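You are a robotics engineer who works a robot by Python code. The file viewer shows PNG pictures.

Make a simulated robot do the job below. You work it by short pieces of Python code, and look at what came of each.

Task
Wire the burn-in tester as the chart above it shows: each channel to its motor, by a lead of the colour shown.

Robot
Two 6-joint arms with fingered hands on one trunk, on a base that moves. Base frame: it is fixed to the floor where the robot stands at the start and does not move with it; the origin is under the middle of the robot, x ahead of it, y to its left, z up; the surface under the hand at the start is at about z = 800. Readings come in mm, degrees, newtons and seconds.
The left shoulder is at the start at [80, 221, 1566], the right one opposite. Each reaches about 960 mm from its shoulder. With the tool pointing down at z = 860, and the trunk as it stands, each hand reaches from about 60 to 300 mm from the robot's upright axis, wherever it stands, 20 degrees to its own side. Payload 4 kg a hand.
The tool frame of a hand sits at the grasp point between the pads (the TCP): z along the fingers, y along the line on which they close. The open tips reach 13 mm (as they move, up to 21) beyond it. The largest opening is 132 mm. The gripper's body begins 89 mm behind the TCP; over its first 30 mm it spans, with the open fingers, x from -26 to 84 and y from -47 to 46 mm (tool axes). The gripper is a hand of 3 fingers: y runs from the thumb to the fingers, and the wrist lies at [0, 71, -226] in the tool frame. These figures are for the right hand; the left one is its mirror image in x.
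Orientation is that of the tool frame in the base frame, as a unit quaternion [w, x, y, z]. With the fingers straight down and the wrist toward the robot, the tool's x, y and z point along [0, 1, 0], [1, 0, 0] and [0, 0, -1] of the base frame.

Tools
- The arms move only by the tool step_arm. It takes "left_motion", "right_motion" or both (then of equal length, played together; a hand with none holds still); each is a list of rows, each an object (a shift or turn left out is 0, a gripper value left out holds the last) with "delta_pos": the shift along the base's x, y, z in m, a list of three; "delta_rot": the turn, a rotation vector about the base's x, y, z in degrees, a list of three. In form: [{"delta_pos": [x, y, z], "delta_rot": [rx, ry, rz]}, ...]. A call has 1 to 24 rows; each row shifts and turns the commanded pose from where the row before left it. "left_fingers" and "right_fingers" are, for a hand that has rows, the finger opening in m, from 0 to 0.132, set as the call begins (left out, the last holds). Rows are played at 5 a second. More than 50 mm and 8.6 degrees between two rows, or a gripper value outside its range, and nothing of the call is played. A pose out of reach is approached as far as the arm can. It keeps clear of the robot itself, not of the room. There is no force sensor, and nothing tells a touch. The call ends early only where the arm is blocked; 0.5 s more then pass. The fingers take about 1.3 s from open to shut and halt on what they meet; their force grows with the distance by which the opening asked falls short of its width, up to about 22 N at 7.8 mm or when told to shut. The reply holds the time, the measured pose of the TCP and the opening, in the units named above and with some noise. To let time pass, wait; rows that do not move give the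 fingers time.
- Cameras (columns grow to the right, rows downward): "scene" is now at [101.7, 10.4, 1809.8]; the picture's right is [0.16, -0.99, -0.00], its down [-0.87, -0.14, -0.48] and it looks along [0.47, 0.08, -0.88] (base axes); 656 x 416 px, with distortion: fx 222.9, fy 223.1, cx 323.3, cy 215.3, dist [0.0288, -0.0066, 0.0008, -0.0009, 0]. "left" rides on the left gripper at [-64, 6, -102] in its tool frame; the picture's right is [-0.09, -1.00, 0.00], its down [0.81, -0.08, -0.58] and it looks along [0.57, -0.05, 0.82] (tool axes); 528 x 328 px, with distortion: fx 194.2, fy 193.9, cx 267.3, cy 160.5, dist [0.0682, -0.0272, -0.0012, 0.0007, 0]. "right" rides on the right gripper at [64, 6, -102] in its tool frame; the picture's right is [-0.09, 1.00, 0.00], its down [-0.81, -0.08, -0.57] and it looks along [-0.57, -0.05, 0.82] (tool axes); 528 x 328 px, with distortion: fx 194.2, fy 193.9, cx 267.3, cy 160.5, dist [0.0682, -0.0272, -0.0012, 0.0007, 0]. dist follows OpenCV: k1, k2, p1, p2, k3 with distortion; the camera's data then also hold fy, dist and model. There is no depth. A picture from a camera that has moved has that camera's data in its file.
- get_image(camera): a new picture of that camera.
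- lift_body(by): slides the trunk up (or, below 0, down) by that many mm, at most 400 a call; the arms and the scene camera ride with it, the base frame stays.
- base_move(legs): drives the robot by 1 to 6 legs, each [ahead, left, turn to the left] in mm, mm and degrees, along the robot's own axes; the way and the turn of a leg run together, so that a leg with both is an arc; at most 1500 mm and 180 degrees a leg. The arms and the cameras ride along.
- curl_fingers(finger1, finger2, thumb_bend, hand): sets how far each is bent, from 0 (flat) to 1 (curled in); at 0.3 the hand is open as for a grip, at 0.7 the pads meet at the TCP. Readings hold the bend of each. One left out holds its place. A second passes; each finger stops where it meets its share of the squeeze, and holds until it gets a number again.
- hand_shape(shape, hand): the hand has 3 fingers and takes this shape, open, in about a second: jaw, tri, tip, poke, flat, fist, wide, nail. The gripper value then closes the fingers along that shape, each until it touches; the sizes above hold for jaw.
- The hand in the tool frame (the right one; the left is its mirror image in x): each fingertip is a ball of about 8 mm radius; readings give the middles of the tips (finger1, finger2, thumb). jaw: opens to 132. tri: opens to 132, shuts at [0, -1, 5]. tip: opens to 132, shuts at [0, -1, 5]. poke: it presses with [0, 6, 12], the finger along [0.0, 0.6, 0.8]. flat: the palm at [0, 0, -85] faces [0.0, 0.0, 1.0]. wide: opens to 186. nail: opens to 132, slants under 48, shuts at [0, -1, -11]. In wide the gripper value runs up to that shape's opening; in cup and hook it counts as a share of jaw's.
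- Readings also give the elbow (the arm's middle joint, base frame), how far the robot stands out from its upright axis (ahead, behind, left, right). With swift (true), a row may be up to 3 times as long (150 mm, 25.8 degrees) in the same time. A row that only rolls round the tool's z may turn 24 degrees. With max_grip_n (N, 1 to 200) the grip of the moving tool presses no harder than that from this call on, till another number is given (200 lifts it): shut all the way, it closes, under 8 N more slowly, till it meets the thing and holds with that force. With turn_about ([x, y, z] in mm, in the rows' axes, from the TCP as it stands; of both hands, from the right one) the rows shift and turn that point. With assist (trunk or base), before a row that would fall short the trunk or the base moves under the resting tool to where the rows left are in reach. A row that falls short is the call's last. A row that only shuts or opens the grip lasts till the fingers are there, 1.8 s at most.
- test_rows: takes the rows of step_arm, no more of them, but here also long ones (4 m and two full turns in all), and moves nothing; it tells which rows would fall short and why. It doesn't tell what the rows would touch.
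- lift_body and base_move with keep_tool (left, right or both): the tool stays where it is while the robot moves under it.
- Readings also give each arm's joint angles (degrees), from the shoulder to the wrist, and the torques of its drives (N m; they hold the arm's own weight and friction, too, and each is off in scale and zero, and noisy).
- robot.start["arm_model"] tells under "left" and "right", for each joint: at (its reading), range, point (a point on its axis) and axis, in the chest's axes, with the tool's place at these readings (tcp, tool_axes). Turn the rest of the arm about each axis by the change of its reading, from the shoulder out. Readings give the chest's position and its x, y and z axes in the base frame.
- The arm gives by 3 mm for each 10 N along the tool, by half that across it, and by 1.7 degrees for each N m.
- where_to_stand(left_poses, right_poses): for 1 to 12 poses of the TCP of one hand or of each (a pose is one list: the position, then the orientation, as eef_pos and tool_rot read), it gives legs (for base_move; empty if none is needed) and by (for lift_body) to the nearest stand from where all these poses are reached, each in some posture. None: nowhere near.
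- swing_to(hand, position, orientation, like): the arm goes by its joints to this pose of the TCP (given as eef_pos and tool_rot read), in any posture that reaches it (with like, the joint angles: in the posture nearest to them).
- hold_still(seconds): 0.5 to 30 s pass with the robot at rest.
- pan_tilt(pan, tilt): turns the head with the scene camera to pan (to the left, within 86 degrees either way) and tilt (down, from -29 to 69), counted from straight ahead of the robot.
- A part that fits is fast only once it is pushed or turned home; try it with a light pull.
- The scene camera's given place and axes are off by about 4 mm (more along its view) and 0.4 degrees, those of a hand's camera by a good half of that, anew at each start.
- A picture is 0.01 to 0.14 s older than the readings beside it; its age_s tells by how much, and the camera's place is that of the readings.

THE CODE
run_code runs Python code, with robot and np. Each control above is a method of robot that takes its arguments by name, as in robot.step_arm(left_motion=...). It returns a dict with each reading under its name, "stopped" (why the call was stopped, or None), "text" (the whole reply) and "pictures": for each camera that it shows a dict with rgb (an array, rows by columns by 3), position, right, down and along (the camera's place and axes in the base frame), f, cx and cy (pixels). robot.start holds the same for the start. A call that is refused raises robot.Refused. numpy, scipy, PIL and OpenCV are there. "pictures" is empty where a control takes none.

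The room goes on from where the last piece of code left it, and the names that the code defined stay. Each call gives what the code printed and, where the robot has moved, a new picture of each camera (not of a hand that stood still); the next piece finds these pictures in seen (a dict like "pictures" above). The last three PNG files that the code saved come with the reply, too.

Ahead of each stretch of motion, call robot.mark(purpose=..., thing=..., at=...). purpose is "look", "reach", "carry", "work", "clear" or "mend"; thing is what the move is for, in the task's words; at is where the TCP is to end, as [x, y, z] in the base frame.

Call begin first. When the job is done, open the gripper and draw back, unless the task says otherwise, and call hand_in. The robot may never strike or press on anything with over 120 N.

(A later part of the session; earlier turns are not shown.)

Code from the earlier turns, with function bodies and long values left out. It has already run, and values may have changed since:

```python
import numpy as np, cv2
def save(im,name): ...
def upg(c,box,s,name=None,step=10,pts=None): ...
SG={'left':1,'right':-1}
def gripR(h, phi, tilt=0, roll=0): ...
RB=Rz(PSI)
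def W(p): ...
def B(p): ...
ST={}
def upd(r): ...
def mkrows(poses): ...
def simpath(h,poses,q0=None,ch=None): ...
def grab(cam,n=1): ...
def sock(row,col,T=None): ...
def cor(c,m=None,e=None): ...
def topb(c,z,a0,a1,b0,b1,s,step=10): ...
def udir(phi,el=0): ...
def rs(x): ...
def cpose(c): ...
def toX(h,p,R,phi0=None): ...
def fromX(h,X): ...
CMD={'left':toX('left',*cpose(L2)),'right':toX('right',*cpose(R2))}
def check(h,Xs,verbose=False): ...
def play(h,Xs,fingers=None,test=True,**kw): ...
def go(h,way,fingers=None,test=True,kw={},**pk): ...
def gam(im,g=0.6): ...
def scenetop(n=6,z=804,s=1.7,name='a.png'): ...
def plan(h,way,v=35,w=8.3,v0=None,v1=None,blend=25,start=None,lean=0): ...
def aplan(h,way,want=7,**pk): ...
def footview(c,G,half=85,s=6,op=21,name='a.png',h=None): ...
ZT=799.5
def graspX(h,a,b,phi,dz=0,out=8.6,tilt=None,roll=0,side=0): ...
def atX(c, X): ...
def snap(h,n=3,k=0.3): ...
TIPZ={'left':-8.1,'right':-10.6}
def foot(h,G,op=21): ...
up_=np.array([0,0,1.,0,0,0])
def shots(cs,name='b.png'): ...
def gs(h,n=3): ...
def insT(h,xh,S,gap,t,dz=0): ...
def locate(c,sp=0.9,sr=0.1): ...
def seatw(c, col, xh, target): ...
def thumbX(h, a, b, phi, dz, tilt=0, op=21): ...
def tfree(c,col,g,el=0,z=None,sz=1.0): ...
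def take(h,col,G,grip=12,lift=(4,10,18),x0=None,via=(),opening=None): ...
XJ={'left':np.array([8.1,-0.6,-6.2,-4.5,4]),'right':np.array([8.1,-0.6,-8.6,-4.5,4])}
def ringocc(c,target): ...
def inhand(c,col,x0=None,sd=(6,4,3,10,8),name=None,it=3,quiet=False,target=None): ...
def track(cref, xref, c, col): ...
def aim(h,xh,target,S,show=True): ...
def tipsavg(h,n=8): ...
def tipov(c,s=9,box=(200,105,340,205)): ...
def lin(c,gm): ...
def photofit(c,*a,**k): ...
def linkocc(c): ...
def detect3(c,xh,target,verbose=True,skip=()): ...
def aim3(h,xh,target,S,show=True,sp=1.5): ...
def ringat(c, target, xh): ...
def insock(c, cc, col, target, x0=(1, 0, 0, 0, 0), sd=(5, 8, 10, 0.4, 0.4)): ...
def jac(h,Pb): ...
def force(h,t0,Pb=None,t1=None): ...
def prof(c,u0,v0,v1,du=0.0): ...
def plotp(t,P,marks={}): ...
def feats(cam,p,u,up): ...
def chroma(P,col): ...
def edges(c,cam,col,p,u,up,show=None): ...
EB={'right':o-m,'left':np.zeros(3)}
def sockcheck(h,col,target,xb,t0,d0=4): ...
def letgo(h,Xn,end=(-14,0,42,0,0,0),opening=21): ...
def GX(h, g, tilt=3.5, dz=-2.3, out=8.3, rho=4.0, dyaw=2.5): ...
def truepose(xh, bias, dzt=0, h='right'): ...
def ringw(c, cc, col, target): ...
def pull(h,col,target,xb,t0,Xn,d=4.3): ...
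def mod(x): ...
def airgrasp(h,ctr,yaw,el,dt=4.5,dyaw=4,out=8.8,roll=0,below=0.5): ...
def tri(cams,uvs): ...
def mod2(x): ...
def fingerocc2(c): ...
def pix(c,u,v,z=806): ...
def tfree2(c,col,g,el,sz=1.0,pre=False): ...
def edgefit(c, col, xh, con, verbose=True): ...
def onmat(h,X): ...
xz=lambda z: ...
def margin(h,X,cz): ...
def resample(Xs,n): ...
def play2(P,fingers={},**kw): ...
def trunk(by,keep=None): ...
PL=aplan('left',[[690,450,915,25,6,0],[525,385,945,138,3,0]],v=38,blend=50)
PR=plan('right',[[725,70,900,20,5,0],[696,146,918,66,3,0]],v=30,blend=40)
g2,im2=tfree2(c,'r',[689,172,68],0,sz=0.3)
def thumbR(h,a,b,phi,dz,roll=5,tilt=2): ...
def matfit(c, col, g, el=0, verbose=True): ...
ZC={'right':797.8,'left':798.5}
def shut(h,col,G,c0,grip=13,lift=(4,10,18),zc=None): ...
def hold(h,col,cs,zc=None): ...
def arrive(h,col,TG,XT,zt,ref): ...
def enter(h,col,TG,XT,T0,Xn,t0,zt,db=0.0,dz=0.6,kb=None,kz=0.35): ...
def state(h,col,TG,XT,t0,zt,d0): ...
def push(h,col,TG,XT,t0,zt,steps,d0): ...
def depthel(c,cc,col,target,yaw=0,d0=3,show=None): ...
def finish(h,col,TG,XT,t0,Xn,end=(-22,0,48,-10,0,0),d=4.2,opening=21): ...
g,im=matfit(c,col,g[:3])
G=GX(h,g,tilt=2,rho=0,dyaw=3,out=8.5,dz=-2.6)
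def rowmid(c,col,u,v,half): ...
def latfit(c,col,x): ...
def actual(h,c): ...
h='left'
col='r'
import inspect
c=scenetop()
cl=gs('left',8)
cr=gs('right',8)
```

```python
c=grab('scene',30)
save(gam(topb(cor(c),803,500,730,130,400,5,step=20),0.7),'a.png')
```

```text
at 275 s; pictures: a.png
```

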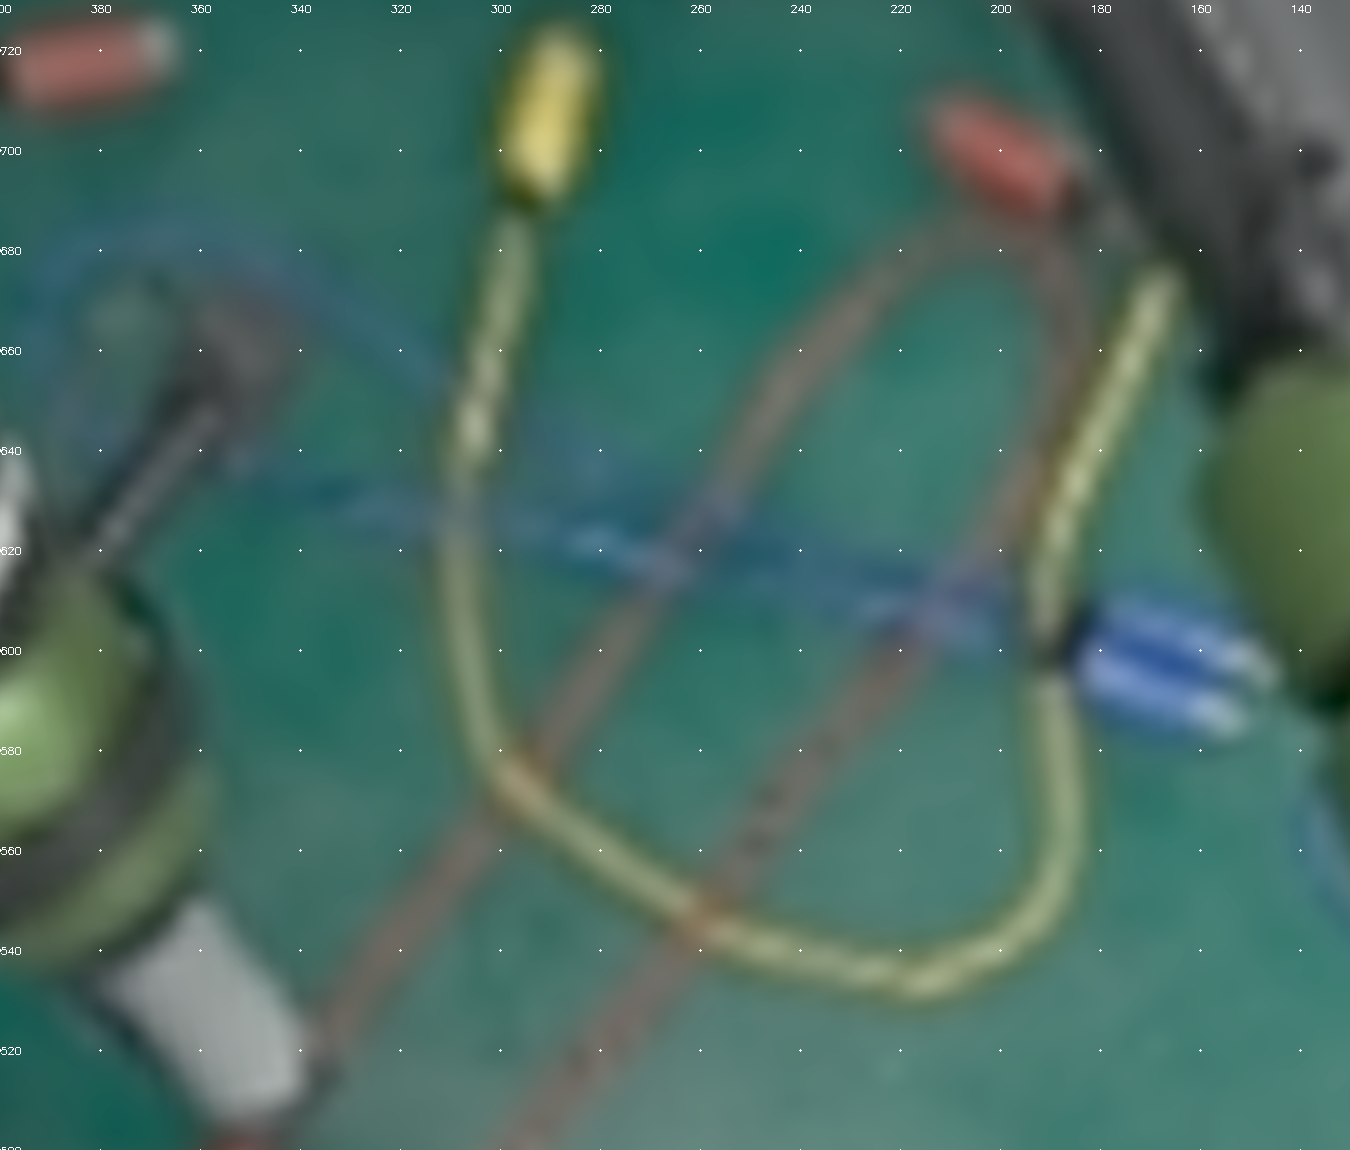

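```python
found=[]
def scan(n,v,d=0):
    if isinstance(v,dict) and 'rgb' in v and 'position' in v: found.append((n,v))
    elif d<2 and isinstance(v,(list,tuple)) and len(v)<200:
        for i,x in enumerate(v): scan(f'{n}[{i}]',x,d+1)
    elif d<2 and isinstance(v,dict) and len(v)<200 and not n.startswith('_'):
        for i,x in v.items(): scan(f'{n}[{i}]',x,d+1)
for n,v in list(globals().items()): scan(n,v)
for n,v in found: print(n,v.get('name'),v.get('t'),B(np.array(v['position'])).round(),(RB.T@np.array(v['along'])).round(2))
print(found[0][1].keys())
```

```text
Python died in this piece (out of memory, or a crash in a library). The names are as they were before it; the robot is as its last call left it.
at 275 s; pictures: none, as the robot has not moved
```

```python
G_=dict(globals())
for n,v in G_.items():
    if type(v) is dict and 'rgb' in v and 'position' in v:
        print(n,v.get('name'),B(np.array(v['position'],float)).round(),(RB.T@np.array(v['along'],float)).round(2))
del G_
print(list(cl.keys()))
```

```text
S0 None [  92.   44. 1810.] [ 0.42  0.23 -0.88]
L0 left [ 594.  377. 1128.] [ 0.14  0.65 -0.74]
R0 right [ 666.   30. 1087.] [ 0.14 -0.56 -0.82]
c scene [ 314.  254. 1738.] [ 0.47  0.08 -0.88]
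L1 left [ 288.  375. 1008.] [ 0.46 -0.49 -0.74]
R1 right [ 489.  -90. 1013.] [ 0.17 -0.69 -0.7 ]
S1 None [  88.   42. 1810.] [ 0.42  0.23 -0.88]
L2 left [ 611.  502. 1010.] [ 0.27 -0.62 -0.74]
R2 right [ 647.   -5. 1013.] [-0.07 -0.71 -0.7 ]
S2 scene [ 313.  253. 1810.] [ 0.47  0.08 -0.88]
c0 right [620. 249. 899.] [ 0.6  -0.05 -0.8 ]
tc right [  60.   28. -104.] [-0.52 -0.24  0.82]
HELD0 left [576. 498. 941.] [ 0.27 -0.58 -0.76]
cc right [700. 212. 927.] [ 0.65  0.01 -0.76]
sc scene [ 314.  253. 1810.] [ 0.47  0.08 -0.88]
c1 right [668.  90. 902.] [ 0.32  0.51 -0.8 ]
c2 left [646. 342. 915.] [ 0.6   0.14 -0.79]
c3 left [554. 503. 940.] [ 0.59  0.26 -0.76]
c4 left [592. 335. 962.] [ 0.06  0.67 -0.74]
c5 left [661. 367. 919.] [ 0.56 -0.15 -0.82]
cjam left [703. 399. 931.] [ 0.6  -0.01 -0.8 ]
cl left [580. 344. 969.] [-0.49  0.37 -0.79]
cc_ right [ 647.   -5. 1013.] [-0.07 -0.71 -0.7 ]
c_far right [ 647.   -5. 1013.] [-0.07 -0.71 -0.7 ]
cs_ scene [ 314.  253. 1738.] [ 0.47  0.08 -0.88]
cc_prev right [698.  31. 930.] [ 0.62 -0.03 -0.78]
cr right [662. 196. 974.] [ 0.64 -0.05 -0.77]
['position', 'right', 'down', 'along', 'f', 'cx', 'cy', 'fy', 'dist', 'model', 'age_s', 'rgb', 'name', 'tp', 'tR', 'sd', 'tips']
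at 275 s; pictures: none, as the robot has not moved
```

```python
h='right'
X=np.array([600,175,885,0,5,0.])
robot.mark(purpose='look',thing='crossings of the blue, yellow and red leads',at=W(X[:3]).round().tolist())
go(h,[X],v=40)
cr=gs('right',8)
save(gam(topb(cor(cr),803,520,740,120,400,5,step=20),0.7),'a.png')
```

```text
right t=276.1 cmd [600. 175. 885.   0.   5.   0.] read-cmd [ 0.9  0.2 -0.3 -0.  -0.   0.3] cam-cmd [ 2.18 -1.33 -1.49 -0.02 -0.02  0.32]
   w=21.5 tips=[[11.8, 19.6, -11.1], [-12.2, 18.9, -11.1], [-0.1, -20.4, -12.1]] bend=[0.69, 0.69, 0.48] tq=[-0.88, 7.41, -0.85, 6.56, -0.3, -0.21, 0.03]
at 276 s; pictures: scene, right, a.png
```

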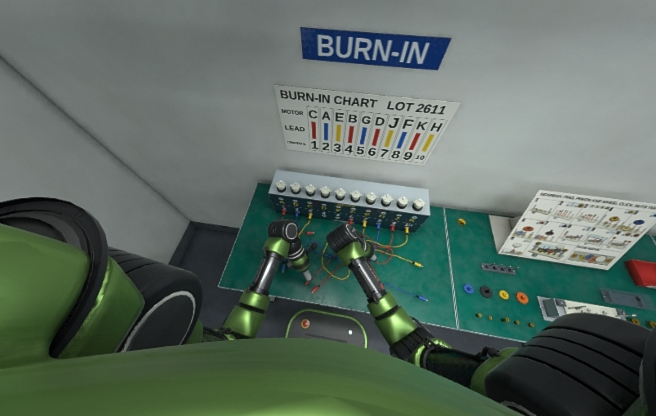

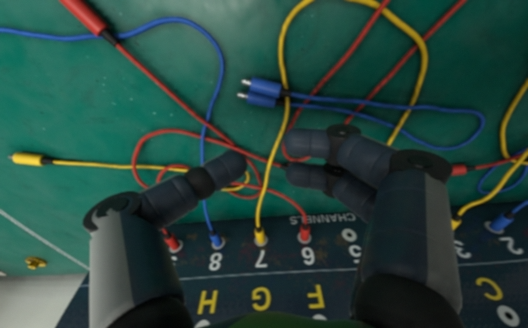

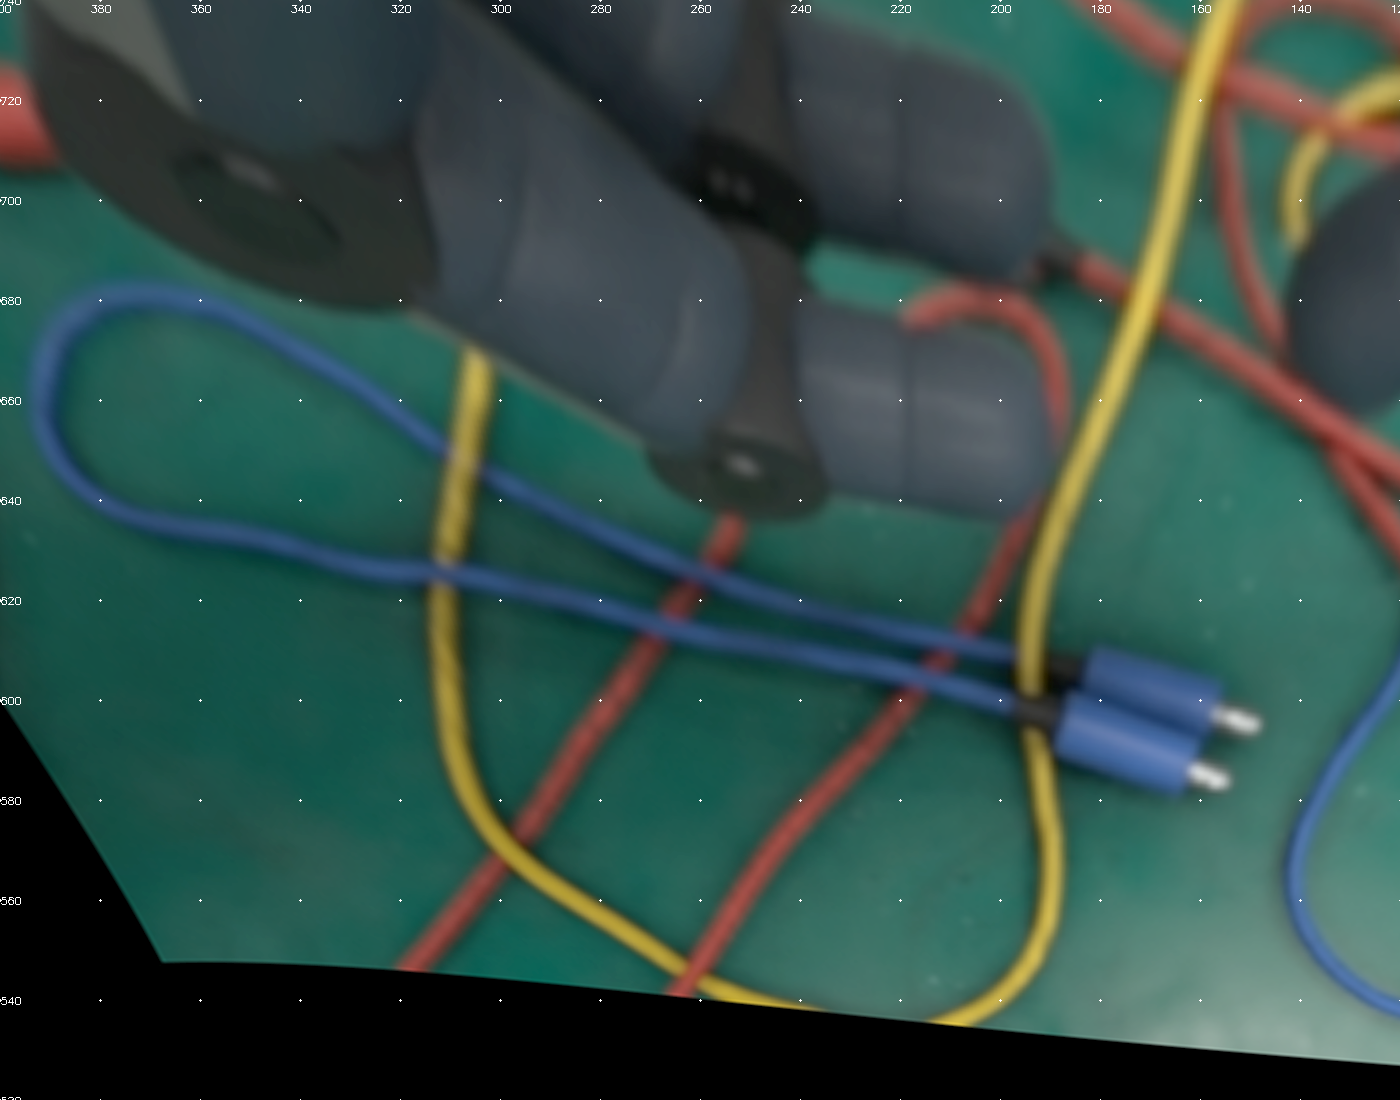

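```python
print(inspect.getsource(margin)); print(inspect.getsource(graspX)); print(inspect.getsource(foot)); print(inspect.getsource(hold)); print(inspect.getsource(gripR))
cz=ST['chest position'][2]
def M(h,a,b,phi,z=797,t=3,r=0): return round(float(np.ravel(margin(h,np.array([a,b,z,phi,t,r],float),cz))[0]),1)
for h,a,b,phs in [('left',590,168,(75,235,255)),('right',590,168,(-105,75)),('left',600,600,(-80,-60,100)),('left',475,445,(-60,120)),('right',475,445,(-240,-180)),('right',610,360,(-20,20,60)),('right',560,360,(0,40,70)),('left',703,296,(-12,)),('right',703,296,(-12,)),('right',474,317,(-222,))]:
    print(h,a,b,[(p,M(h,a,b,p)) for p in phs])
```

```text
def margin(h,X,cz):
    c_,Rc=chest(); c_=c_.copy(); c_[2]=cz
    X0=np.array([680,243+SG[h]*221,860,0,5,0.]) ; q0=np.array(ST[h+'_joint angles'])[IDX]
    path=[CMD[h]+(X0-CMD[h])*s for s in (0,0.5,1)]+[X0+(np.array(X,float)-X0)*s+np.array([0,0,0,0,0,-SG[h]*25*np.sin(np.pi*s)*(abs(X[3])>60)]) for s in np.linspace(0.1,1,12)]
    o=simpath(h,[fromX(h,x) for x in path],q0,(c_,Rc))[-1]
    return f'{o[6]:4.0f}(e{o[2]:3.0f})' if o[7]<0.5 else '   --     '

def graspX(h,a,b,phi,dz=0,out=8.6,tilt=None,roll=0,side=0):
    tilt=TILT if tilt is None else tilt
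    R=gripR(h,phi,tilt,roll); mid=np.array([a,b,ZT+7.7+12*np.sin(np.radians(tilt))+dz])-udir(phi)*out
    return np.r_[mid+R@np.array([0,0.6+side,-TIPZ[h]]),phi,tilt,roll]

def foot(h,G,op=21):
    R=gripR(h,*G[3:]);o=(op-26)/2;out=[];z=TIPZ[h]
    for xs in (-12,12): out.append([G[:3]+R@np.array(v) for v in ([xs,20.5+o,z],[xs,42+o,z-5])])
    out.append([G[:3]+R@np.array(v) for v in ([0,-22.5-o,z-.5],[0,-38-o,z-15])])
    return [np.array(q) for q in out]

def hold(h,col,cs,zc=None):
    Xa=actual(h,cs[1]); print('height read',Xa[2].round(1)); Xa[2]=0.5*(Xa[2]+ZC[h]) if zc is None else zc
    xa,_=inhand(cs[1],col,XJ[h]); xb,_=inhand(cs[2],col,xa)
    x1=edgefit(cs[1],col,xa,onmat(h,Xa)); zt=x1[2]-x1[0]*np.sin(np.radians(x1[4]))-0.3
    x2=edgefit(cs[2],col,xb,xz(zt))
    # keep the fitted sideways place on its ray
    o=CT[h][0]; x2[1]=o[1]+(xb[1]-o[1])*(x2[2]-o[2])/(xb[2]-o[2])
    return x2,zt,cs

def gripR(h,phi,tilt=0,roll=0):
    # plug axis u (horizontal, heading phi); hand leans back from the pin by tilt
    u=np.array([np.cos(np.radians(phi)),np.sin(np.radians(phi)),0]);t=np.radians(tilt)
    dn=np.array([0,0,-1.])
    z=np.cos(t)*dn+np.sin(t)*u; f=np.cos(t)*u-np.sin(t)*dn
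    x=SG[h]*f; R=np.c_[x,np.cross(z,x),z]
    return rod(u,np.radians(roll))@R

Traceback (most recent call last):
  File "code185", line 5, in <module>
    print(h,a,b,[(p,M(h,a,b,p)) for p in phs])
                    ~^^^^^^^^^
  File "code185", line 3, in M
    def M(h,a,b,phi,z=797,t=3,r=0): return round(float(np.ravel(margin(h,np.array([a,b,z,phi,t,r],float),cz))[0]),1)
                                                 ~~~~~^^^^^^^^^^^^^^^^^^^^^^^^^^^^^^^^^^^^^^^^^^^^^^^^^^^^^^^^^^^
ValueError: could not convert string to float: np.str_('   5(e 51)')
at 276 s; pictures: none, as the robot has not moved
```

```python
def M(h,a,b,phi,z=797,t=3,r=0,cz_=None): return margin(h,np.array([a,b,z,phi,t,r],float),cz_ or ST['chest position'][2]).strip()
for h,a,b,phs in [('left',590,168,(75,235,255)),('right',590,168,(-105,75)),('left',600,600,(-80,-60,100)),('left',475,445,(-60,120)),('right',475,445,(-240,-180)),('right',610,360,(-20,20,60)),('right',560,360,(0,40,70)),('left',703,296,(-12,)),('right',703,296,(-12,)),('right',474,317,(-222,))]:
    print(h,a,b,[(p,M(h,a,b,p)) for p in phs])
print(TIPZ,SG,ZC,XJ)
```

```text
left 590 168 [(75, '5(e 51)'), (235, '--'), (255, '--')]
right 590 168 [(-105, '2(e 75)'), (75, '51(e 94)')]
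left 600 600 [(-80, '--'), (-60, '--'), (100, '--')]
left 475 445 [(-60, '30(e107)'), (120, '0(e 96)')]
right 475 445 [(-240, '--'), (-180, '33(e 73)')]
right 610 360 [(-20, '11(e 35)'), (20, '20(e 51)'), (60, '40(e 65)')]
right 560 360 [(0, '8(e 53)'), (40, '24(e 65)'), (70, '42(e 73)')]
left 703 296 [(-12, '26(e 62)')]
right 703 296 [(-12, '22(e 25)')]
right 474 317 [(-222, '--')]
{'left': -8.1, 'right': -10.6} {'left': 1, 'right': -1} {'right': 797.8, 'left': 799.4} {'left': array([ 8.1, -0.6, -6.2, -4.5,  4. ]), 'right': array([ 8.1, -0.6, -8.6, -4.5,  4. ])}
at 276 s; pictures: none, as the robot has not moved
```

```python
for h,a,b,z,phs in [('right',478,438,797,(-30,0,20)),('right',500,470,860,(-20,0,20)),('right',470,410,797,(-30,0)),('right',615,365,797,(0,20)),('right',520,432,797,(80,95)),('left',560,640,900,(60,90,110,138)),('left',520,620,900,(60,90,110,138)),('left',474,317,797,(135,)),('left',615,365,797,(0,))]:
    print(h,a,b,[(p,M(h,a,b,p,z=z)) for p in phs])
for nm,g0 in (('near',[590,175,-105]),('far',[603,170,-103])):
    try:
        gg,im=tfree(cr,'b',g0,0); print(nm,gg)
    except Exception as e: print(nm,e)
```

```text
right 478 438 [(-30, '9(e 34)'), (0, '9(e 40)'), (20, '13(e 47)')]
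right 500 470 [(-20, '--'), (0, '1(e 47)'), (20, '5(e 53)')]
right 470 410 [(-30, '3(e 48)'), (0, '5(e 52)')]
right 615 365 [(0, '15(e 40)'), (20, '21(e 48)')]
right 520 432 [(80, '38(e 65)'), (95, '39(e 69)')]
left 560 640 [(60, '--'), (90, '--'), (110, '--'), (138, '--')]
left 520 620 [(60, '--'), (90, '--'), (110, '--'), (138, '--')]
left 474 317 [(135, '18(e 95)')]
left 615 365 [(0, '17(e 82)')]
on mat [ 589.74  174.02 -108.36   -0.13    0.31] z 805.8 rms 8.5
near [ 589.74  174.02 -108.36  805.81   -0.13]
on mat [ 595.41  172.56 -102.3     6.66   -0.  ] z 806.8 rms 20.5
far [ 595.41  172.56 -102.3   806.79    6.66]
at 276 s; pictures: none, as the robot has not moved
```

```python
def endm(h,way,**pk):
    Xs=plan(h,way,**pk); o=simpath(h,[fromX(h,x) for x in Xs]); return (round(min(o[1:,6]),1),round(o[-1,6],1)) if o[:,7].max()<0.5 else None
for X in ([520,600,920,138,3,0],[520,600,920,138,25,0],[520,600,920,138,3,25],[520,600,920,138,3,-25],[520,600,920,110,25,0],[480,600,920,138,25,0],[560,600,920,138,25,25],[560,600,920,138,25,-25],[640,600,920,138,25,-20],[640,600,920,100,20,0],[640,560,920,138,15,-15]):
    print(X,endm('left',[X]))
print(ST['left_elbow'] if 'left_elbow' in ST else [k for k in ST])
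```

```text
[520, 600, 920, 138, 3, 0] None
[520, 600, 920, 138, 25, 0] None
[520, 600, 920, 138, 3, 25] None
[520, 600, 920, 138, 3, -25] None
[520, 600, 920, 110, 25, 0] None
[480, 600, 920, 138, 25, 0] None
[560, 600, 920, 138, 25, 25] None
[560, 600, 920, 138, 25, -25] None
[640, 600, 920, 138, 25, -20] None
[640, 600, 920, 100, 20, 0] None
[640, 560, 920, 138, 15, -15] None
[378.5, 368.2, 1120.0]
at 276 s; pictures: none, as the robot has not moved
```

```python
print(ST['left_joint angles'],[ (j['range']) for j in robot.start['arm_model']['left']['joints']] if 'joints' in robot.start['arm_model']['left'] else robot.start['arm_model']['left'])
def tst(h,way,**pk):
    Xs=plan(h,way,**pk); Xs=resample(Xs,min(len(Xs)-1,24))
    return robot.test_rows(**{h+'_motion':mkrows([fromX(h,x) for x in Xs])})['text'][:420]
for X in ([520,600,920,138,3,0],[640,600,920,100,20,0],[520,600,950,138,3,-40]):
    print(X,tst('left',[X]))
```

```text
[-7.0, -14.8, 0.0, 107.1, 33.9, -115.3, 64.9] {'at': [0.0, 36.62, 0.0, 56.75, 0.0, -104.57, 0.02], 'range': [[-107.0, 107.0], [-66.0, 124.0], [0.0, 0.0], [2.0, 147.0], [-164.0, 164.0], [-115.0, 115.0], [-172.0, 172.0]], 'point': [[73.7, 221.0, 104.0], [74.1, 221.0, 0.4], [141.6, 221.0, -89.6], [329.3, 221.0, -277.0], [440.9, 221.0, -308.0], [673.0, 221.0, -293.5], [659.7, 221.0, -362.2]], 'axis': [[-0.0038, 0.0001, 1.0], [0.0, -1.0, 0.0001], [0.0, 0.0, 0.0], [0.0, -1.0, 0.0001], [-0.998, 0.0, -0.0625], [0.0, -1.0, 0.0001], [0.1905, 0.0001, 0.9817]], 'slides': [False, False, False, False, False, False, False], 'tcp': [720.6, 221.0, -525.1], 'tool_axes': [[-0.0004, 1.0, 0.0], [0.8745, 0.0003, 0.485], [0.485, 0.0001, -0.8745]]}
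[520, 600, 920, 138, 3, 0] left hand would fall short: row 1, 2, 3, 4, 5, 6, 7, 8 (row 1: joint 5 at its end (1 is at the shoulder); short by 18.0 mm and 0.0 degrees; no clear posture reaches the last pose from here; it does with the base 212.0 mm ahead and 212.0 to the left; with assist the robot looks for a place from which the rows are in reach)
left fingertips at the last pose, as now bent (base frame): [[713.0, 390.0, 930.0], [701.0, 411.
[640, 600, 920, 100, 20, 0] left hand would fall short: row 1, 2, 3, 4, 5, 6, 7, 8, 9 (row 1: joint 5 at its end (1 is at the shoulder); short by 20.0 mm and 3.0 degrees; no clear posture reaches the last pose from here; it does with the base 0.0 mm ahead and -300.0 to the left; it does with the tool turned by [-5.0, -28.0, -10.0] degrees about the base axes; with assist the robot looks for a place from which the rows are in reach)
left fingert
[520, 600, 950, 138, 3, -40] left hand would fall short: row 7, 8 (row 7: the arm would meet the robot's body; short by 19.0 mm and 3.0 degrees; no clear posture reaches the last pose from here; it does with the base 71.0 mm ahead and 71.0 to the left; it does with the tool turned by [10.0, 5.0, 10.0] degrees about the base axes; with assist the robot looks for a place from which the rows are in reach)
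left fingertips at the last pose, as now be
at 276 s; pictures: scene
```

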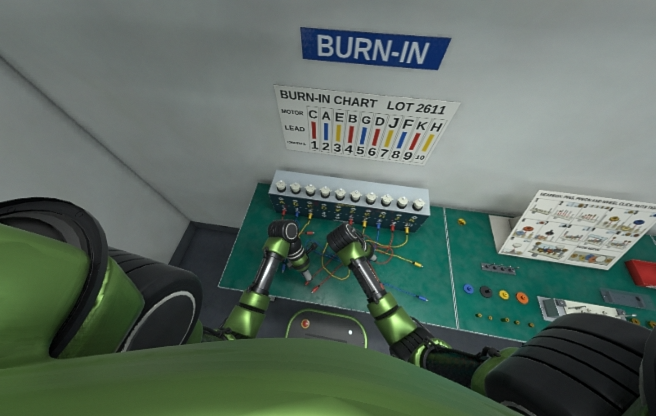

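```python
def segd(p1,q1,p2,q2):
    s=np.linspace(0,1,12)[:,None]; A=p1+(q1-p1)*s; Bq=p2+(q2-p2)*s
    return np.linalg.norm(A[:,None]-Bq[None],axis=2).min()
def caps(h,X):
    R=gripR(h,*X[3:]); P=lambda v:np.array(X[:3])+R@np.array(v,float); sx=-SG[h]
    w=P([0,71,-226]); sh=np.array([290,243+SG[h]*221,1494.])
    d=w-sh; L=np.linalg.norm(d); el=sh+d/2+np.sqrt(max(400**2-(L/2)**2,0))*np.cross(np.cross(d,[0,0,-1.]),d)/np.linalg.norm(np.cross(np.cross(d,[0,0,-1.]),d))
    return [(P([0,-45,-50]),P([0,40,-50]),30),(P([0,0,-100]),w,50),(P([sx*64,6,-102]),P([sx*64,6,-130]),25),(w,el,48)]
def clr(XL,XR): return round(min(segd(a[0],a[1],b[0],b[1])-a[2]-b[2] for a in caps('left',np.array(XL,float)) for b in caps('right',np.array(XR,float))))
print(clr(CMD['left'],CMD['right']))
XR=[478,438,800,-10,3,0]; XR2=[615,365,800,0,3,0]
for X in ([600,620,920,90,0,-25],[600,620,920,90,0,25],[650,620,900,90,0,25],[650,620,900,110,-10,25],[650,620,900,60,15,20],[600,640,900,0,20,0],[680,620,900,0,20,0],[700,620,900,0,10,0],[700,640,900,-12,10,0]):
    print(X,endm('left',[X]),clr(X,XR),clr(X,XR2))
print('left does it:',endm('left',[[590,168,840,75,3,0]]),[clr([590,168,800,75,3,0],x) for x in ([680,30,905,0,5,0],[640,-40,905,0,10,0],[640,-80,905,0,10,0])])
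```

```text
64
[600, 620, 920, 90, 0, -25] None 12 52
[600, 620, 920, 90, 0, 25] None -19 48
[650, 620, 900, 90, 0, 25] None -7 43
[650, 620, 900, 110, -10, 25] None 7 88
[650, 620, 900, 60, 15, 20] None -36 -18
[600, 640, 900, 0, 20, 0] None -2 76
[680, 620, 900, 0, 20, 0] None -14 41
[700, 620, 900, 0, 10, 0] None -17 36
[700, 640, 900, -12, 10, 0] None -13 55
left does it: None [-15, 52, 86]
at 276 s; pictures: none, as the robot has not moved
```

```python
XH={'left':np.array([8,-0.6,-6.5,-3,5.]),'right':np.array([8,-0.6,-8.3,-3,5.])}
rowsT=[]
for h,TG in [('left',(0,3)),('left',(0,4)),('left',(1,0)),('left',(1,1)),('left',(1,2)),('left',(1,3)),('left',(1,4)),('right',(0,4)),('right',(1,3)),('right',(1,5)),('right',(1,6)),('right',(1,7)),('right',(1,8)),('right',(1,9))]:
    X=insT(h,XH[h],B(sock(*TG)),-8,5.5); rowsT.append((f'{h} {TG}',h,X))
for nm,h,X in [('Bn L','left',[590,168,797,75,3,0]),('Bn R','right',[590,168,797,75,3,0]),('Bf R','right',[605,178,797,-100,3,0]),('P1 L','left',[478,438,797,-10,3,0]),('P1 L std','left',[486,438,797,170,3,0]),('P1 R','right',[478,438,797,-10,3,0]),('YL L','left',[695,297,797,-12,3,0]),('YL R','right',[695,297,797,-12,3,0]),('P2 R','right',[607,365,797,0,3,0]),('R2b L','left',[480,311,797,135,3,0]),('R2a L','left',[505,347,797,142,3,0]),('R1b L','left',[713,391,797,-80,3,0]),('Y1b L','left',[583,404,797,177,3,0]),('B1b L','left',[553,462,797,179,3,0]),('R4b R','right',[690,197,797,60,3,0]),('R4b L','left',[690,197,797,55,3,0]),('R3b','right',[520,48,797,-157,3,0]),('Y3b','right',[650,-89,797,-97,3,0]),('B3b','right',[510,-92,797,-85,3,0]),('park L','left',[680,620,900,0,20,0])]:
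    rowsT.append((nm,h,np.array(X,float)))
for nm,h,X in rowsT: print(f'{nm:14s}',*[margin(h,X,z) for z in (1494,1520,1545,1570)])
```

```text
left (0, 3)      24(e 59)   29(e 51)   34(e 42)   25(e 27)
left (0, 4)      23(e 49)   28(e 39)   22(e 24)    --     
left (1, 0)      23(e 88)   26(e 83)   30(e 79)   33(e 74)
left (1, 1)      18(e 86)   22(e 82)   25(e 78)   28(e 73)
left (1, 2)      14(e 83)   17(e 79)   21(e 74)   24(e 69)
left (1, 3)      11(e 78)   14(e 74)   18(e 69)   21(e 63)
left (1, 4)       9(e 71)   12(e 66)   16(e 61)   20(e 55)
right (0, 4)     26(e 32)    --         --         --     
right (1, 3)     10(e 47)   15(e 39)   22(e 28)    --     
right (1, 5)      9(e 71)   13(e 66)   16(e 61)   20(e 55)
right (1, 6)     11(e 78)   15(e 74)   18(e 69)   22(e 63)
right (1, 7)     15(e 83)   18(e 79)   21(e 74)   25(e 69)
right (1, 8)     19(e 86)   22(e 82)   25(e 77)   29(e 72)
right (1, 9)     24(e 87)   27(e 83)   30(e 78)   34(e 73)
Bn L              5(e 52)   12(e 42)   21(e 27)    --     
Bn R             51(e 94)   53(e 88)   54(e 82)   56(e 76)
Bf R              1(e 71)    6(e 64)   11(e 57)   17(e 48)
P1 L             25(e103)   29(e 97)   32(e 91)   35(e 85)
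P1 L std         19(e100)   23(e 94)   26(e 88)   30(e 82)
P1 R              8(e 38)   13(e 15)    --         --     
YL L             25(e 64)   29(e 57)   34(e 48)   34(e 36)
YL R             19(e 30)    --         --         --     
P2 R             14(e 42)   22(e 28)    --         --     
R2b L            18(e 94)   22(e 89)   25(e 83)   29(e 76)
R2a L            16(e 94)   20(e 88)   24(e 82)   27(e 76)
R1b L            24(e 82)   26(e 76)   29(e 69)   33(e 62)
Y1b L            27(e 90)   31(e 84)   34(e 78)   38(e 71)
B1b L            21(e 93)   25(e 87)   28(e 81)   32(e 75)
R4b R            54(e 77)   57(e 70)   61(e 63)   53(e 55)
R4b L             --         --         --         --     
R3b              13(e 95)   16(e 89)   20(e 83)   24(e 77)
Y3b               --         4(e 57)   10(e 48)   17(e 37)
B3b               --         4(e 84)    8(e 78)   12(e 72)
park L           43(e104)   47(e100)   52(e 95)   56(e 90)
at 276 s; pictures: none, as the robot has not moved
```

```python
gn=np.array([589.7,174.0,-107.])
GN=GX('left',[gn[0],gn[1],gn[2]+180],tilt=3,rho=0,dyaw=0,out=4,dz=-2.6); print(GN)
XL=GN+[-12,0,32,0,0,0]; XR=np.array([640,-70,915,0,12,0.])
robot.mark(purpose='reach',thing='blue lead lying on top of the others',at=W(XL[:3]).round().tolist())
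trunk(30)
PL=plan('left',[[555,290,880,108,3,0],XL],v=35); PR=plan('right',[XR],v=45)
n=max(len(PL),len(PR))-1
PRs=np.vstack([PR,np.repeat(PR[-1:],n+1-len(PR),0)]) if len(PR)<n+1 else PR
print(n,[clr(a,b) for a,b in zip(resample(PL,n),PRs)])
play2({'left':PL,'right':PRs},{'left':21})
c=gs('left',6)
save(gam(topb(cor(c),806,540,650,120,240,10,step=10),0.7),'a.png')
```

```text
[589.23 170.4  797.14  73.     3.     0.  ]
trunk 1494.9 -> 1524.0 None
9 [64, 67, 77, 90, 105, 120, 115, 101, 80, 66]
Traceback (most recent call last):
  File "code192", line 10, in <module>
    play2({'left':PL,'right':PRs},{'left':21})
    ~~~~~^^^^^^^^^^^^^^^^^^^^^^^^^^^^^^^^^^^^^
  File "code156", line 8, in play2
    if 'short' in t or 'every row is in reach' not in t: raise RuntimeError('not moved: '+t)
                                                         ^^^^^^^^^^^^^^^^^^^^^^^^^^^^^^^^^^^
RuntimeError: not moved: left hand would fall short: row 2, 3 (row 2: joint 5 at its end (1 is at the shoulder); short by 26.0 mm and 8.0 degrees; no clear posture reaches the last pose from here; it does with the base 300.0 mm ahead and 0.0 to the left; with assist the robot looks for a place from which the rows are in reach)
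left fingertips at the last pose, as now bent (base frame): [[609.0, -54.0, 840.0], [623.0, -35.0, 842.0], [584.0, -21.0, 842.0]]
right fingertips at the last pose, as now bent (base frame): [[574.0, -257.0, 923.0], [596.0, -265.0, 928.0], [572.0, -298.0, 927.0]]
at 277 s; pictures: scene, right, left
```

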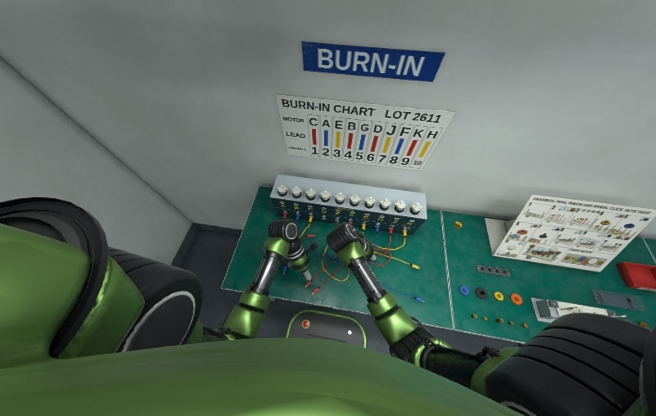

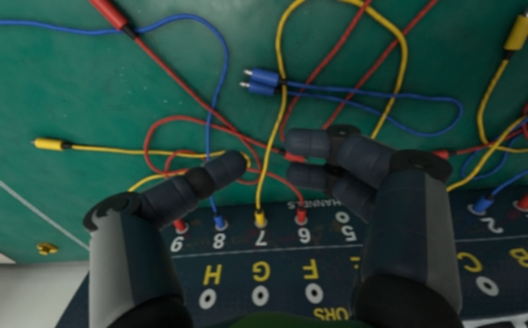

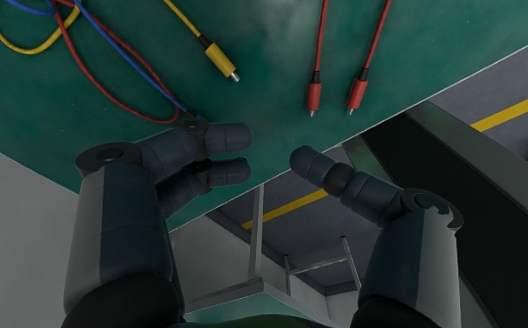

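```python
PL=aplan('left',[[552,300,858,115,3,0],XL],v=35); PR=plan('right',[XR],v=48,v0=40)
n=max(len(PL),len(PR))-1
PRs=np.vstack([PR,np.repeat(PR[-1:],n+1-len(PR),0)]) if len(PR)<n+1 else PR
cl_=[clr(a,b) for a,b in zip(resample(PL,n),PRs)]; print(n,cl_); assert min(cl_)>30
play2({'left':PL,'right':PRs},{'left':21})
c=gs('left',6)
save(gam(topb(cor(c),806,540,650,120,240,10,step=10),0.7),'a.png')
```

```text
plan rows 9 lean 0 margin -2.0
9 [64, 83, 96, 105, 116, 126, 121, 107, 82, 66]
left t=280.5 cmd [577.2 170.4 829.1  73.    3.    0. ] read-cmd [ 1.2 -0.6  0.7  0.1  0.1 -0. ] cam-cmd [ 1.39  0.84  0.8   0.08 -0.05  0.05]
   w=21.4 tips=[[-12.9, 19.5, -10.7], [11.8, 19.2, -10.8], [0.1, -19.7, -11.8]] bend=[0.69, 0.69, 0.48] tq=[-0.73, 12.57, -0.03, 4.0, 0.46, -0.32, -0.12]
at 281 s; pictures: scene, right, left, a.png
```

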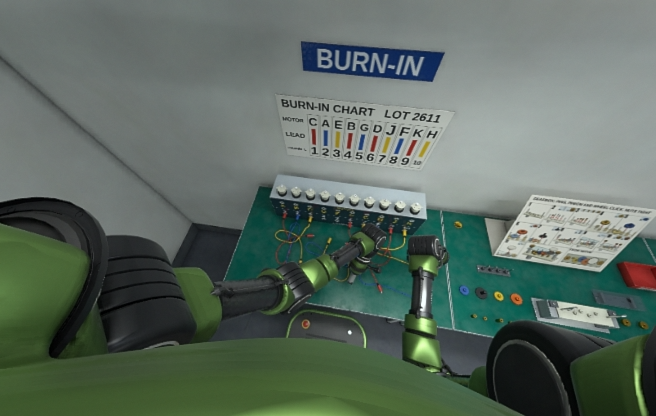

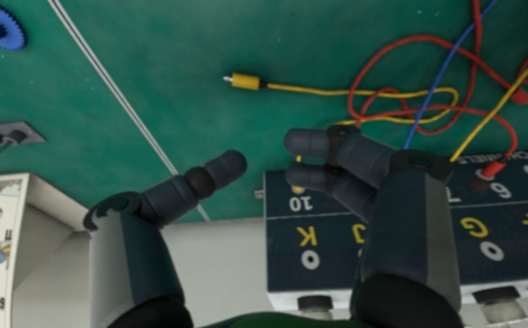

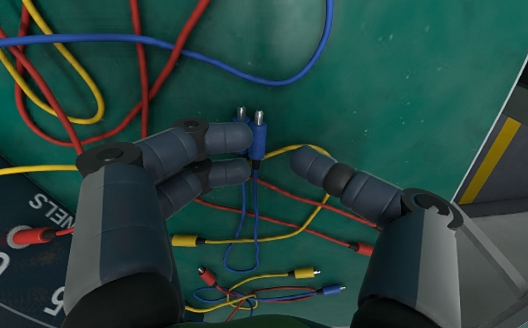

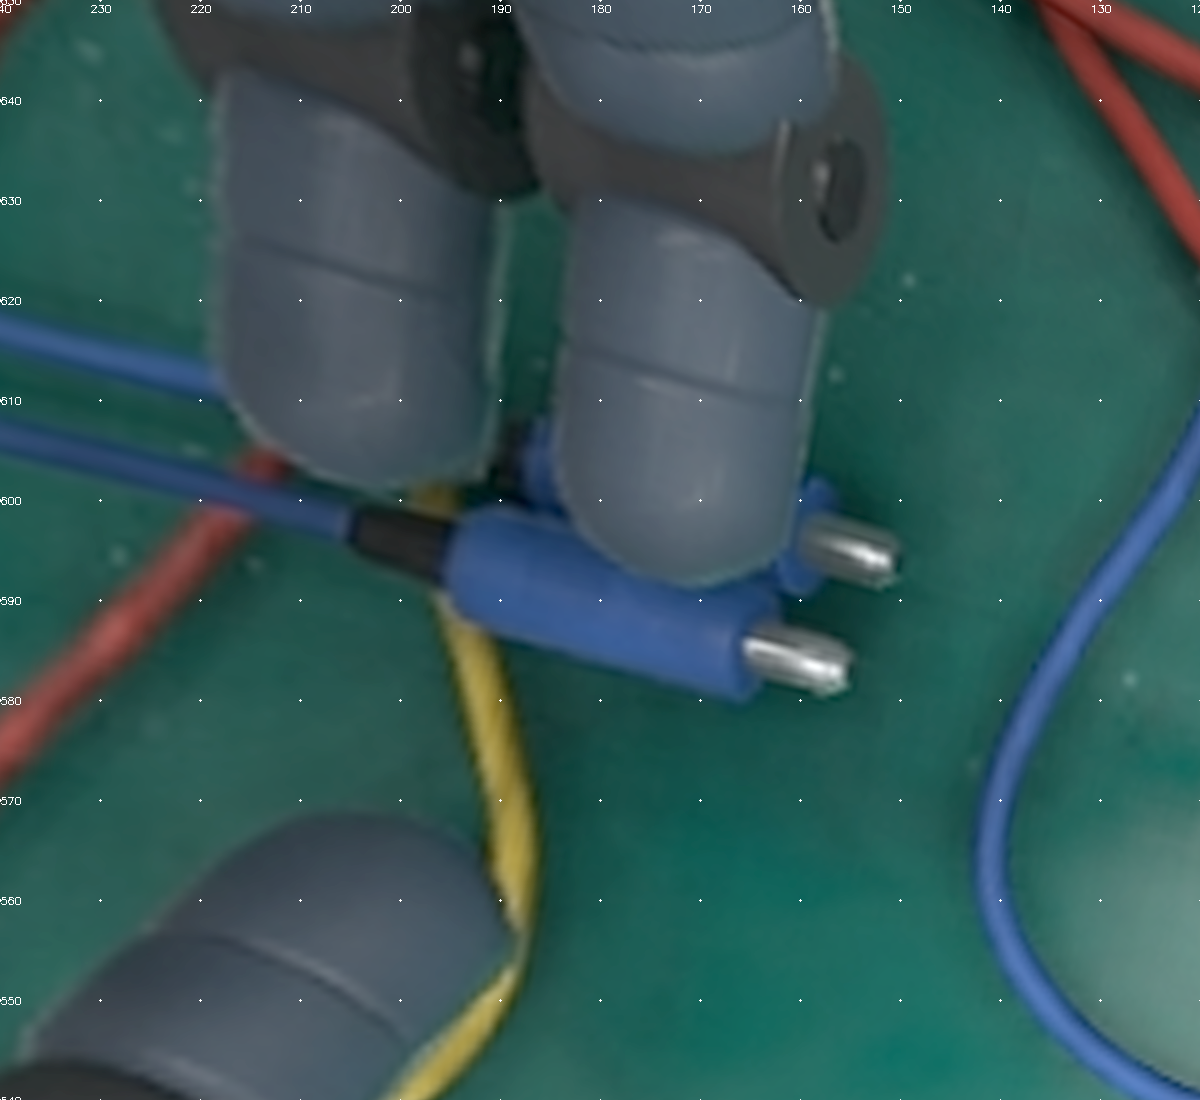

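```python
cA=c
def tri(pa,za,ca,pb,zb,cb):
    A=np.zeros((3,3)); y=np.zeros(3)
    for p,z,cc_ in ((pa,za,ca),(pb,zb,cb)):
        o=B(np.array(cor(cc_)['position'])); d=np.r_[p,z]-o; d/=np.linalg.norm(d); P=np.eye(3)-np.outer(d,d); A+=P; y+=P@o
    return np.linalg.solve(A,y).round(1)
print('relief end',tri((597.5,205),806,cA,(599,197),803,cr))
print('near pin',tri((583,155.5),806,cA,(583.7,154.5),803,cr),'far pin',tri((594,150.5),806,cA,(595.3,148.5),803,cr))
g1,im1=tfree(cA,'b',[588.5,174.5,-107],16); g2_,im2=tfree(cr,'b',[588.5,174.5,-107],16)
save(im1,'a.png'); save(im2,'b.png')
```

```text
relief end [594.1 195.8 816.8]
near pin [582.7 155.1 806.8] far pin [593.3 149.5 808.6]
on mat [ 588.53  175.01 -106.74  -17.95    0.33] z 809.3 rms 16.3
on mat [ 589.51  173.8  -109.17    2.38    0.45] z 806.3 rms 7.8
at 281 s; pictures: a.png, b.png
```

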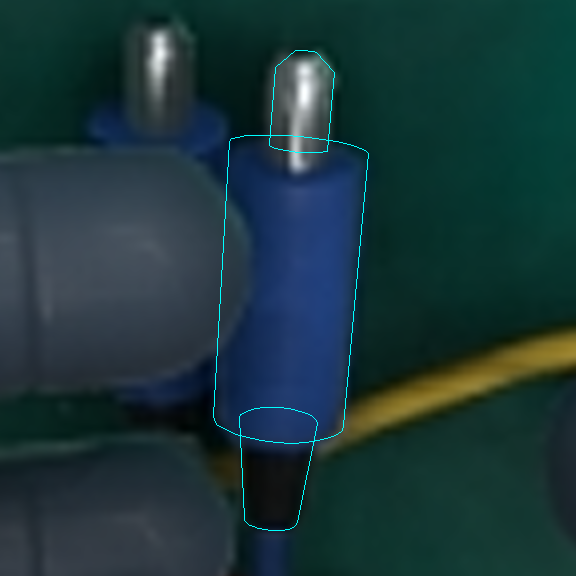

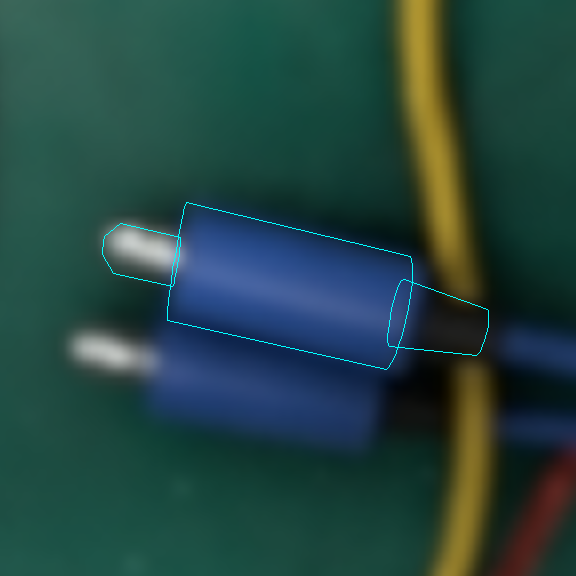

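```python
h='left'
pn=np.array([588.5,175.0]); un=udir(-107)[:2]; nf=udir(-17)[:2]
upd(robot.hand_shape(shape='jaw',hand='left'))
print(ST['left_fingertips'] if 'left_fingertips' in ST else [k for k in ST if k.startswith('left')])
OPP=56; yf=OPP/2+8
def pushX(x,z,s=-17,phi=73):   # x: travel along the yellow lead toward the robot; z: height of the ball centres over the mat
    p=pn+un*s+nf*(15-yf)+udir(180)[:2]*x
    return np.r_[p,ZT+z+5+1.0,phi,0,0]
X0=pushX(0,29)
robot.mark(purpose='reach',thing='blue lead lying on top of the others',at=W(X0[:3]).round().tolist())
play(h,[CMD[h],CMD[h]*0.6+X0*0.4+up_*3,X0,X0,X0],fingers=OPP,test=False)
c=gs(h,5)
save(gam(topb(cor(c),812,520,650,120,240,9,step=10),0.7),'a.png')
```

```text
[[-12.0, 70.3, 5.8], [11.8, 70.9, 5.6], [0.4, -74.0, 4.0]]
left t=282.8 cmd [573.4 197.4 834.5  73.    0.    0. ] read-cmd [ 1.  -2.1  1.8 -0.3 -0.3 -0.3] cam-cmd [ 0.09 -0.83  2.16 -0.43 -0.19 -0.21]
   w=58.0 tips=[[-11.9, 37.5, 4.9], [11.8, 38.1, 5.8], [-0.7, -37.4, 4.4]] bend=[0.52, 0.52, 0.53] tq=[-1.16, 12.09, -0.9, 3.75, 0.47, -0.28, 0.01]
at 283 s; pictures: scene, left, a.png
```

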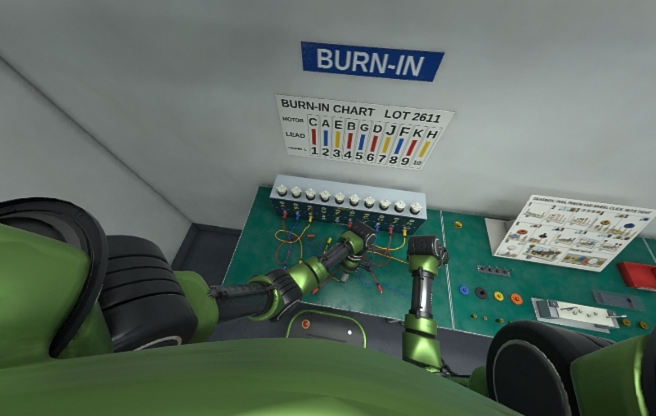

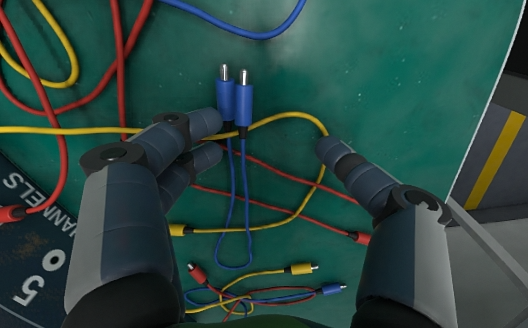

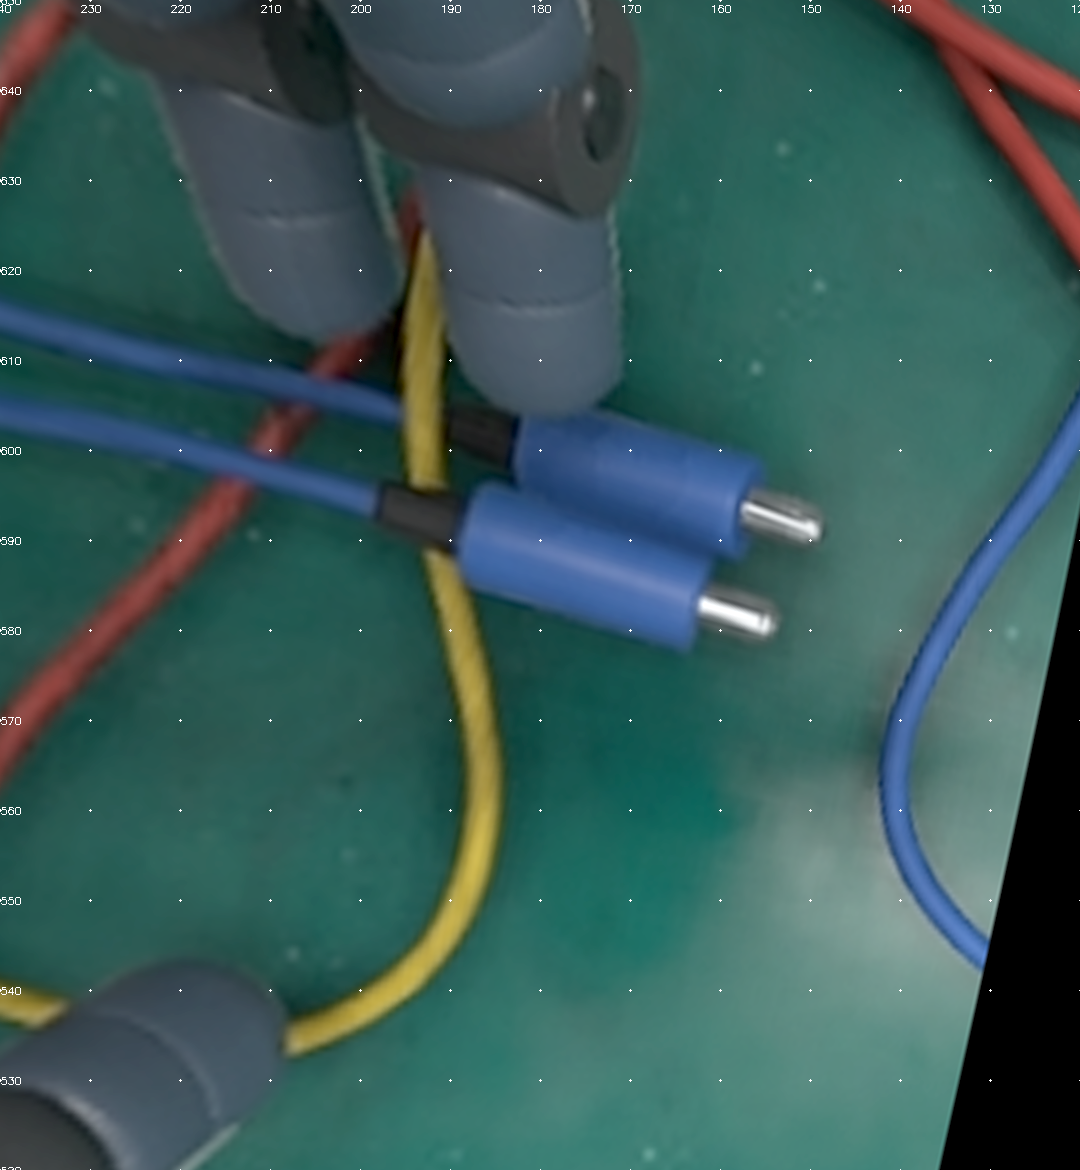

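```python
cB=c
def toolray(c,u,v,x):
    cc=cor(c); K=np.array([[c['f'],0,c['cx']],[0,c['fy'],c['cy']],[0,0,1]]); q=cv2.undistortPoints(np.array([[[u,v]]],float),K,np.array(c['dist']))[0,0]
    d=np.array(cc['right'])*q[0]+np.array(cc['down'])*q[1]+np.array(cc['along']); p,R=cpose(c)
    o=R.T@(np.array(cc['position'])-p); d=R.T@d; return (o+d*(x-o[0])/d[0]).round(1)
print('joint',toolray(cB,172,118,-21),'ball',toolray(cB,209,121,-12),'mid joint',toolray(cB,112,155,-23))
print('nail joint',toolray(cA,192,124,-21),'ball',toolray(cA,238,137,-12))
upg(cB,(140,40,360,200),6,'a.png')
print('relief end',tri((593.5,198),812,cB,(597.5,205),806,cA),'pin',tri((581,154.5),812,cB,(583,155.5),806,cA),'far pin',tri((591.5,149.5),812,cB,(594,150.5),806,cA))
print(tri((594,193),812,cB,(599,194),803,cr))
```

```text
joint [-21.   48.9 -13.2] ball [-12.   37.3   6.6] mid joint [-23.   53.  -48.5]
nail joint [-21.   38.4 -17.4] ball [-12.   18.3  -9.5]
relief end [593.4 195.6 817.1] pin [582.5 155.5 805.8] far pin [593.3 150.1 806.8]
[594.4 193.  812.7]
at 283 s; pictures: a.png
```

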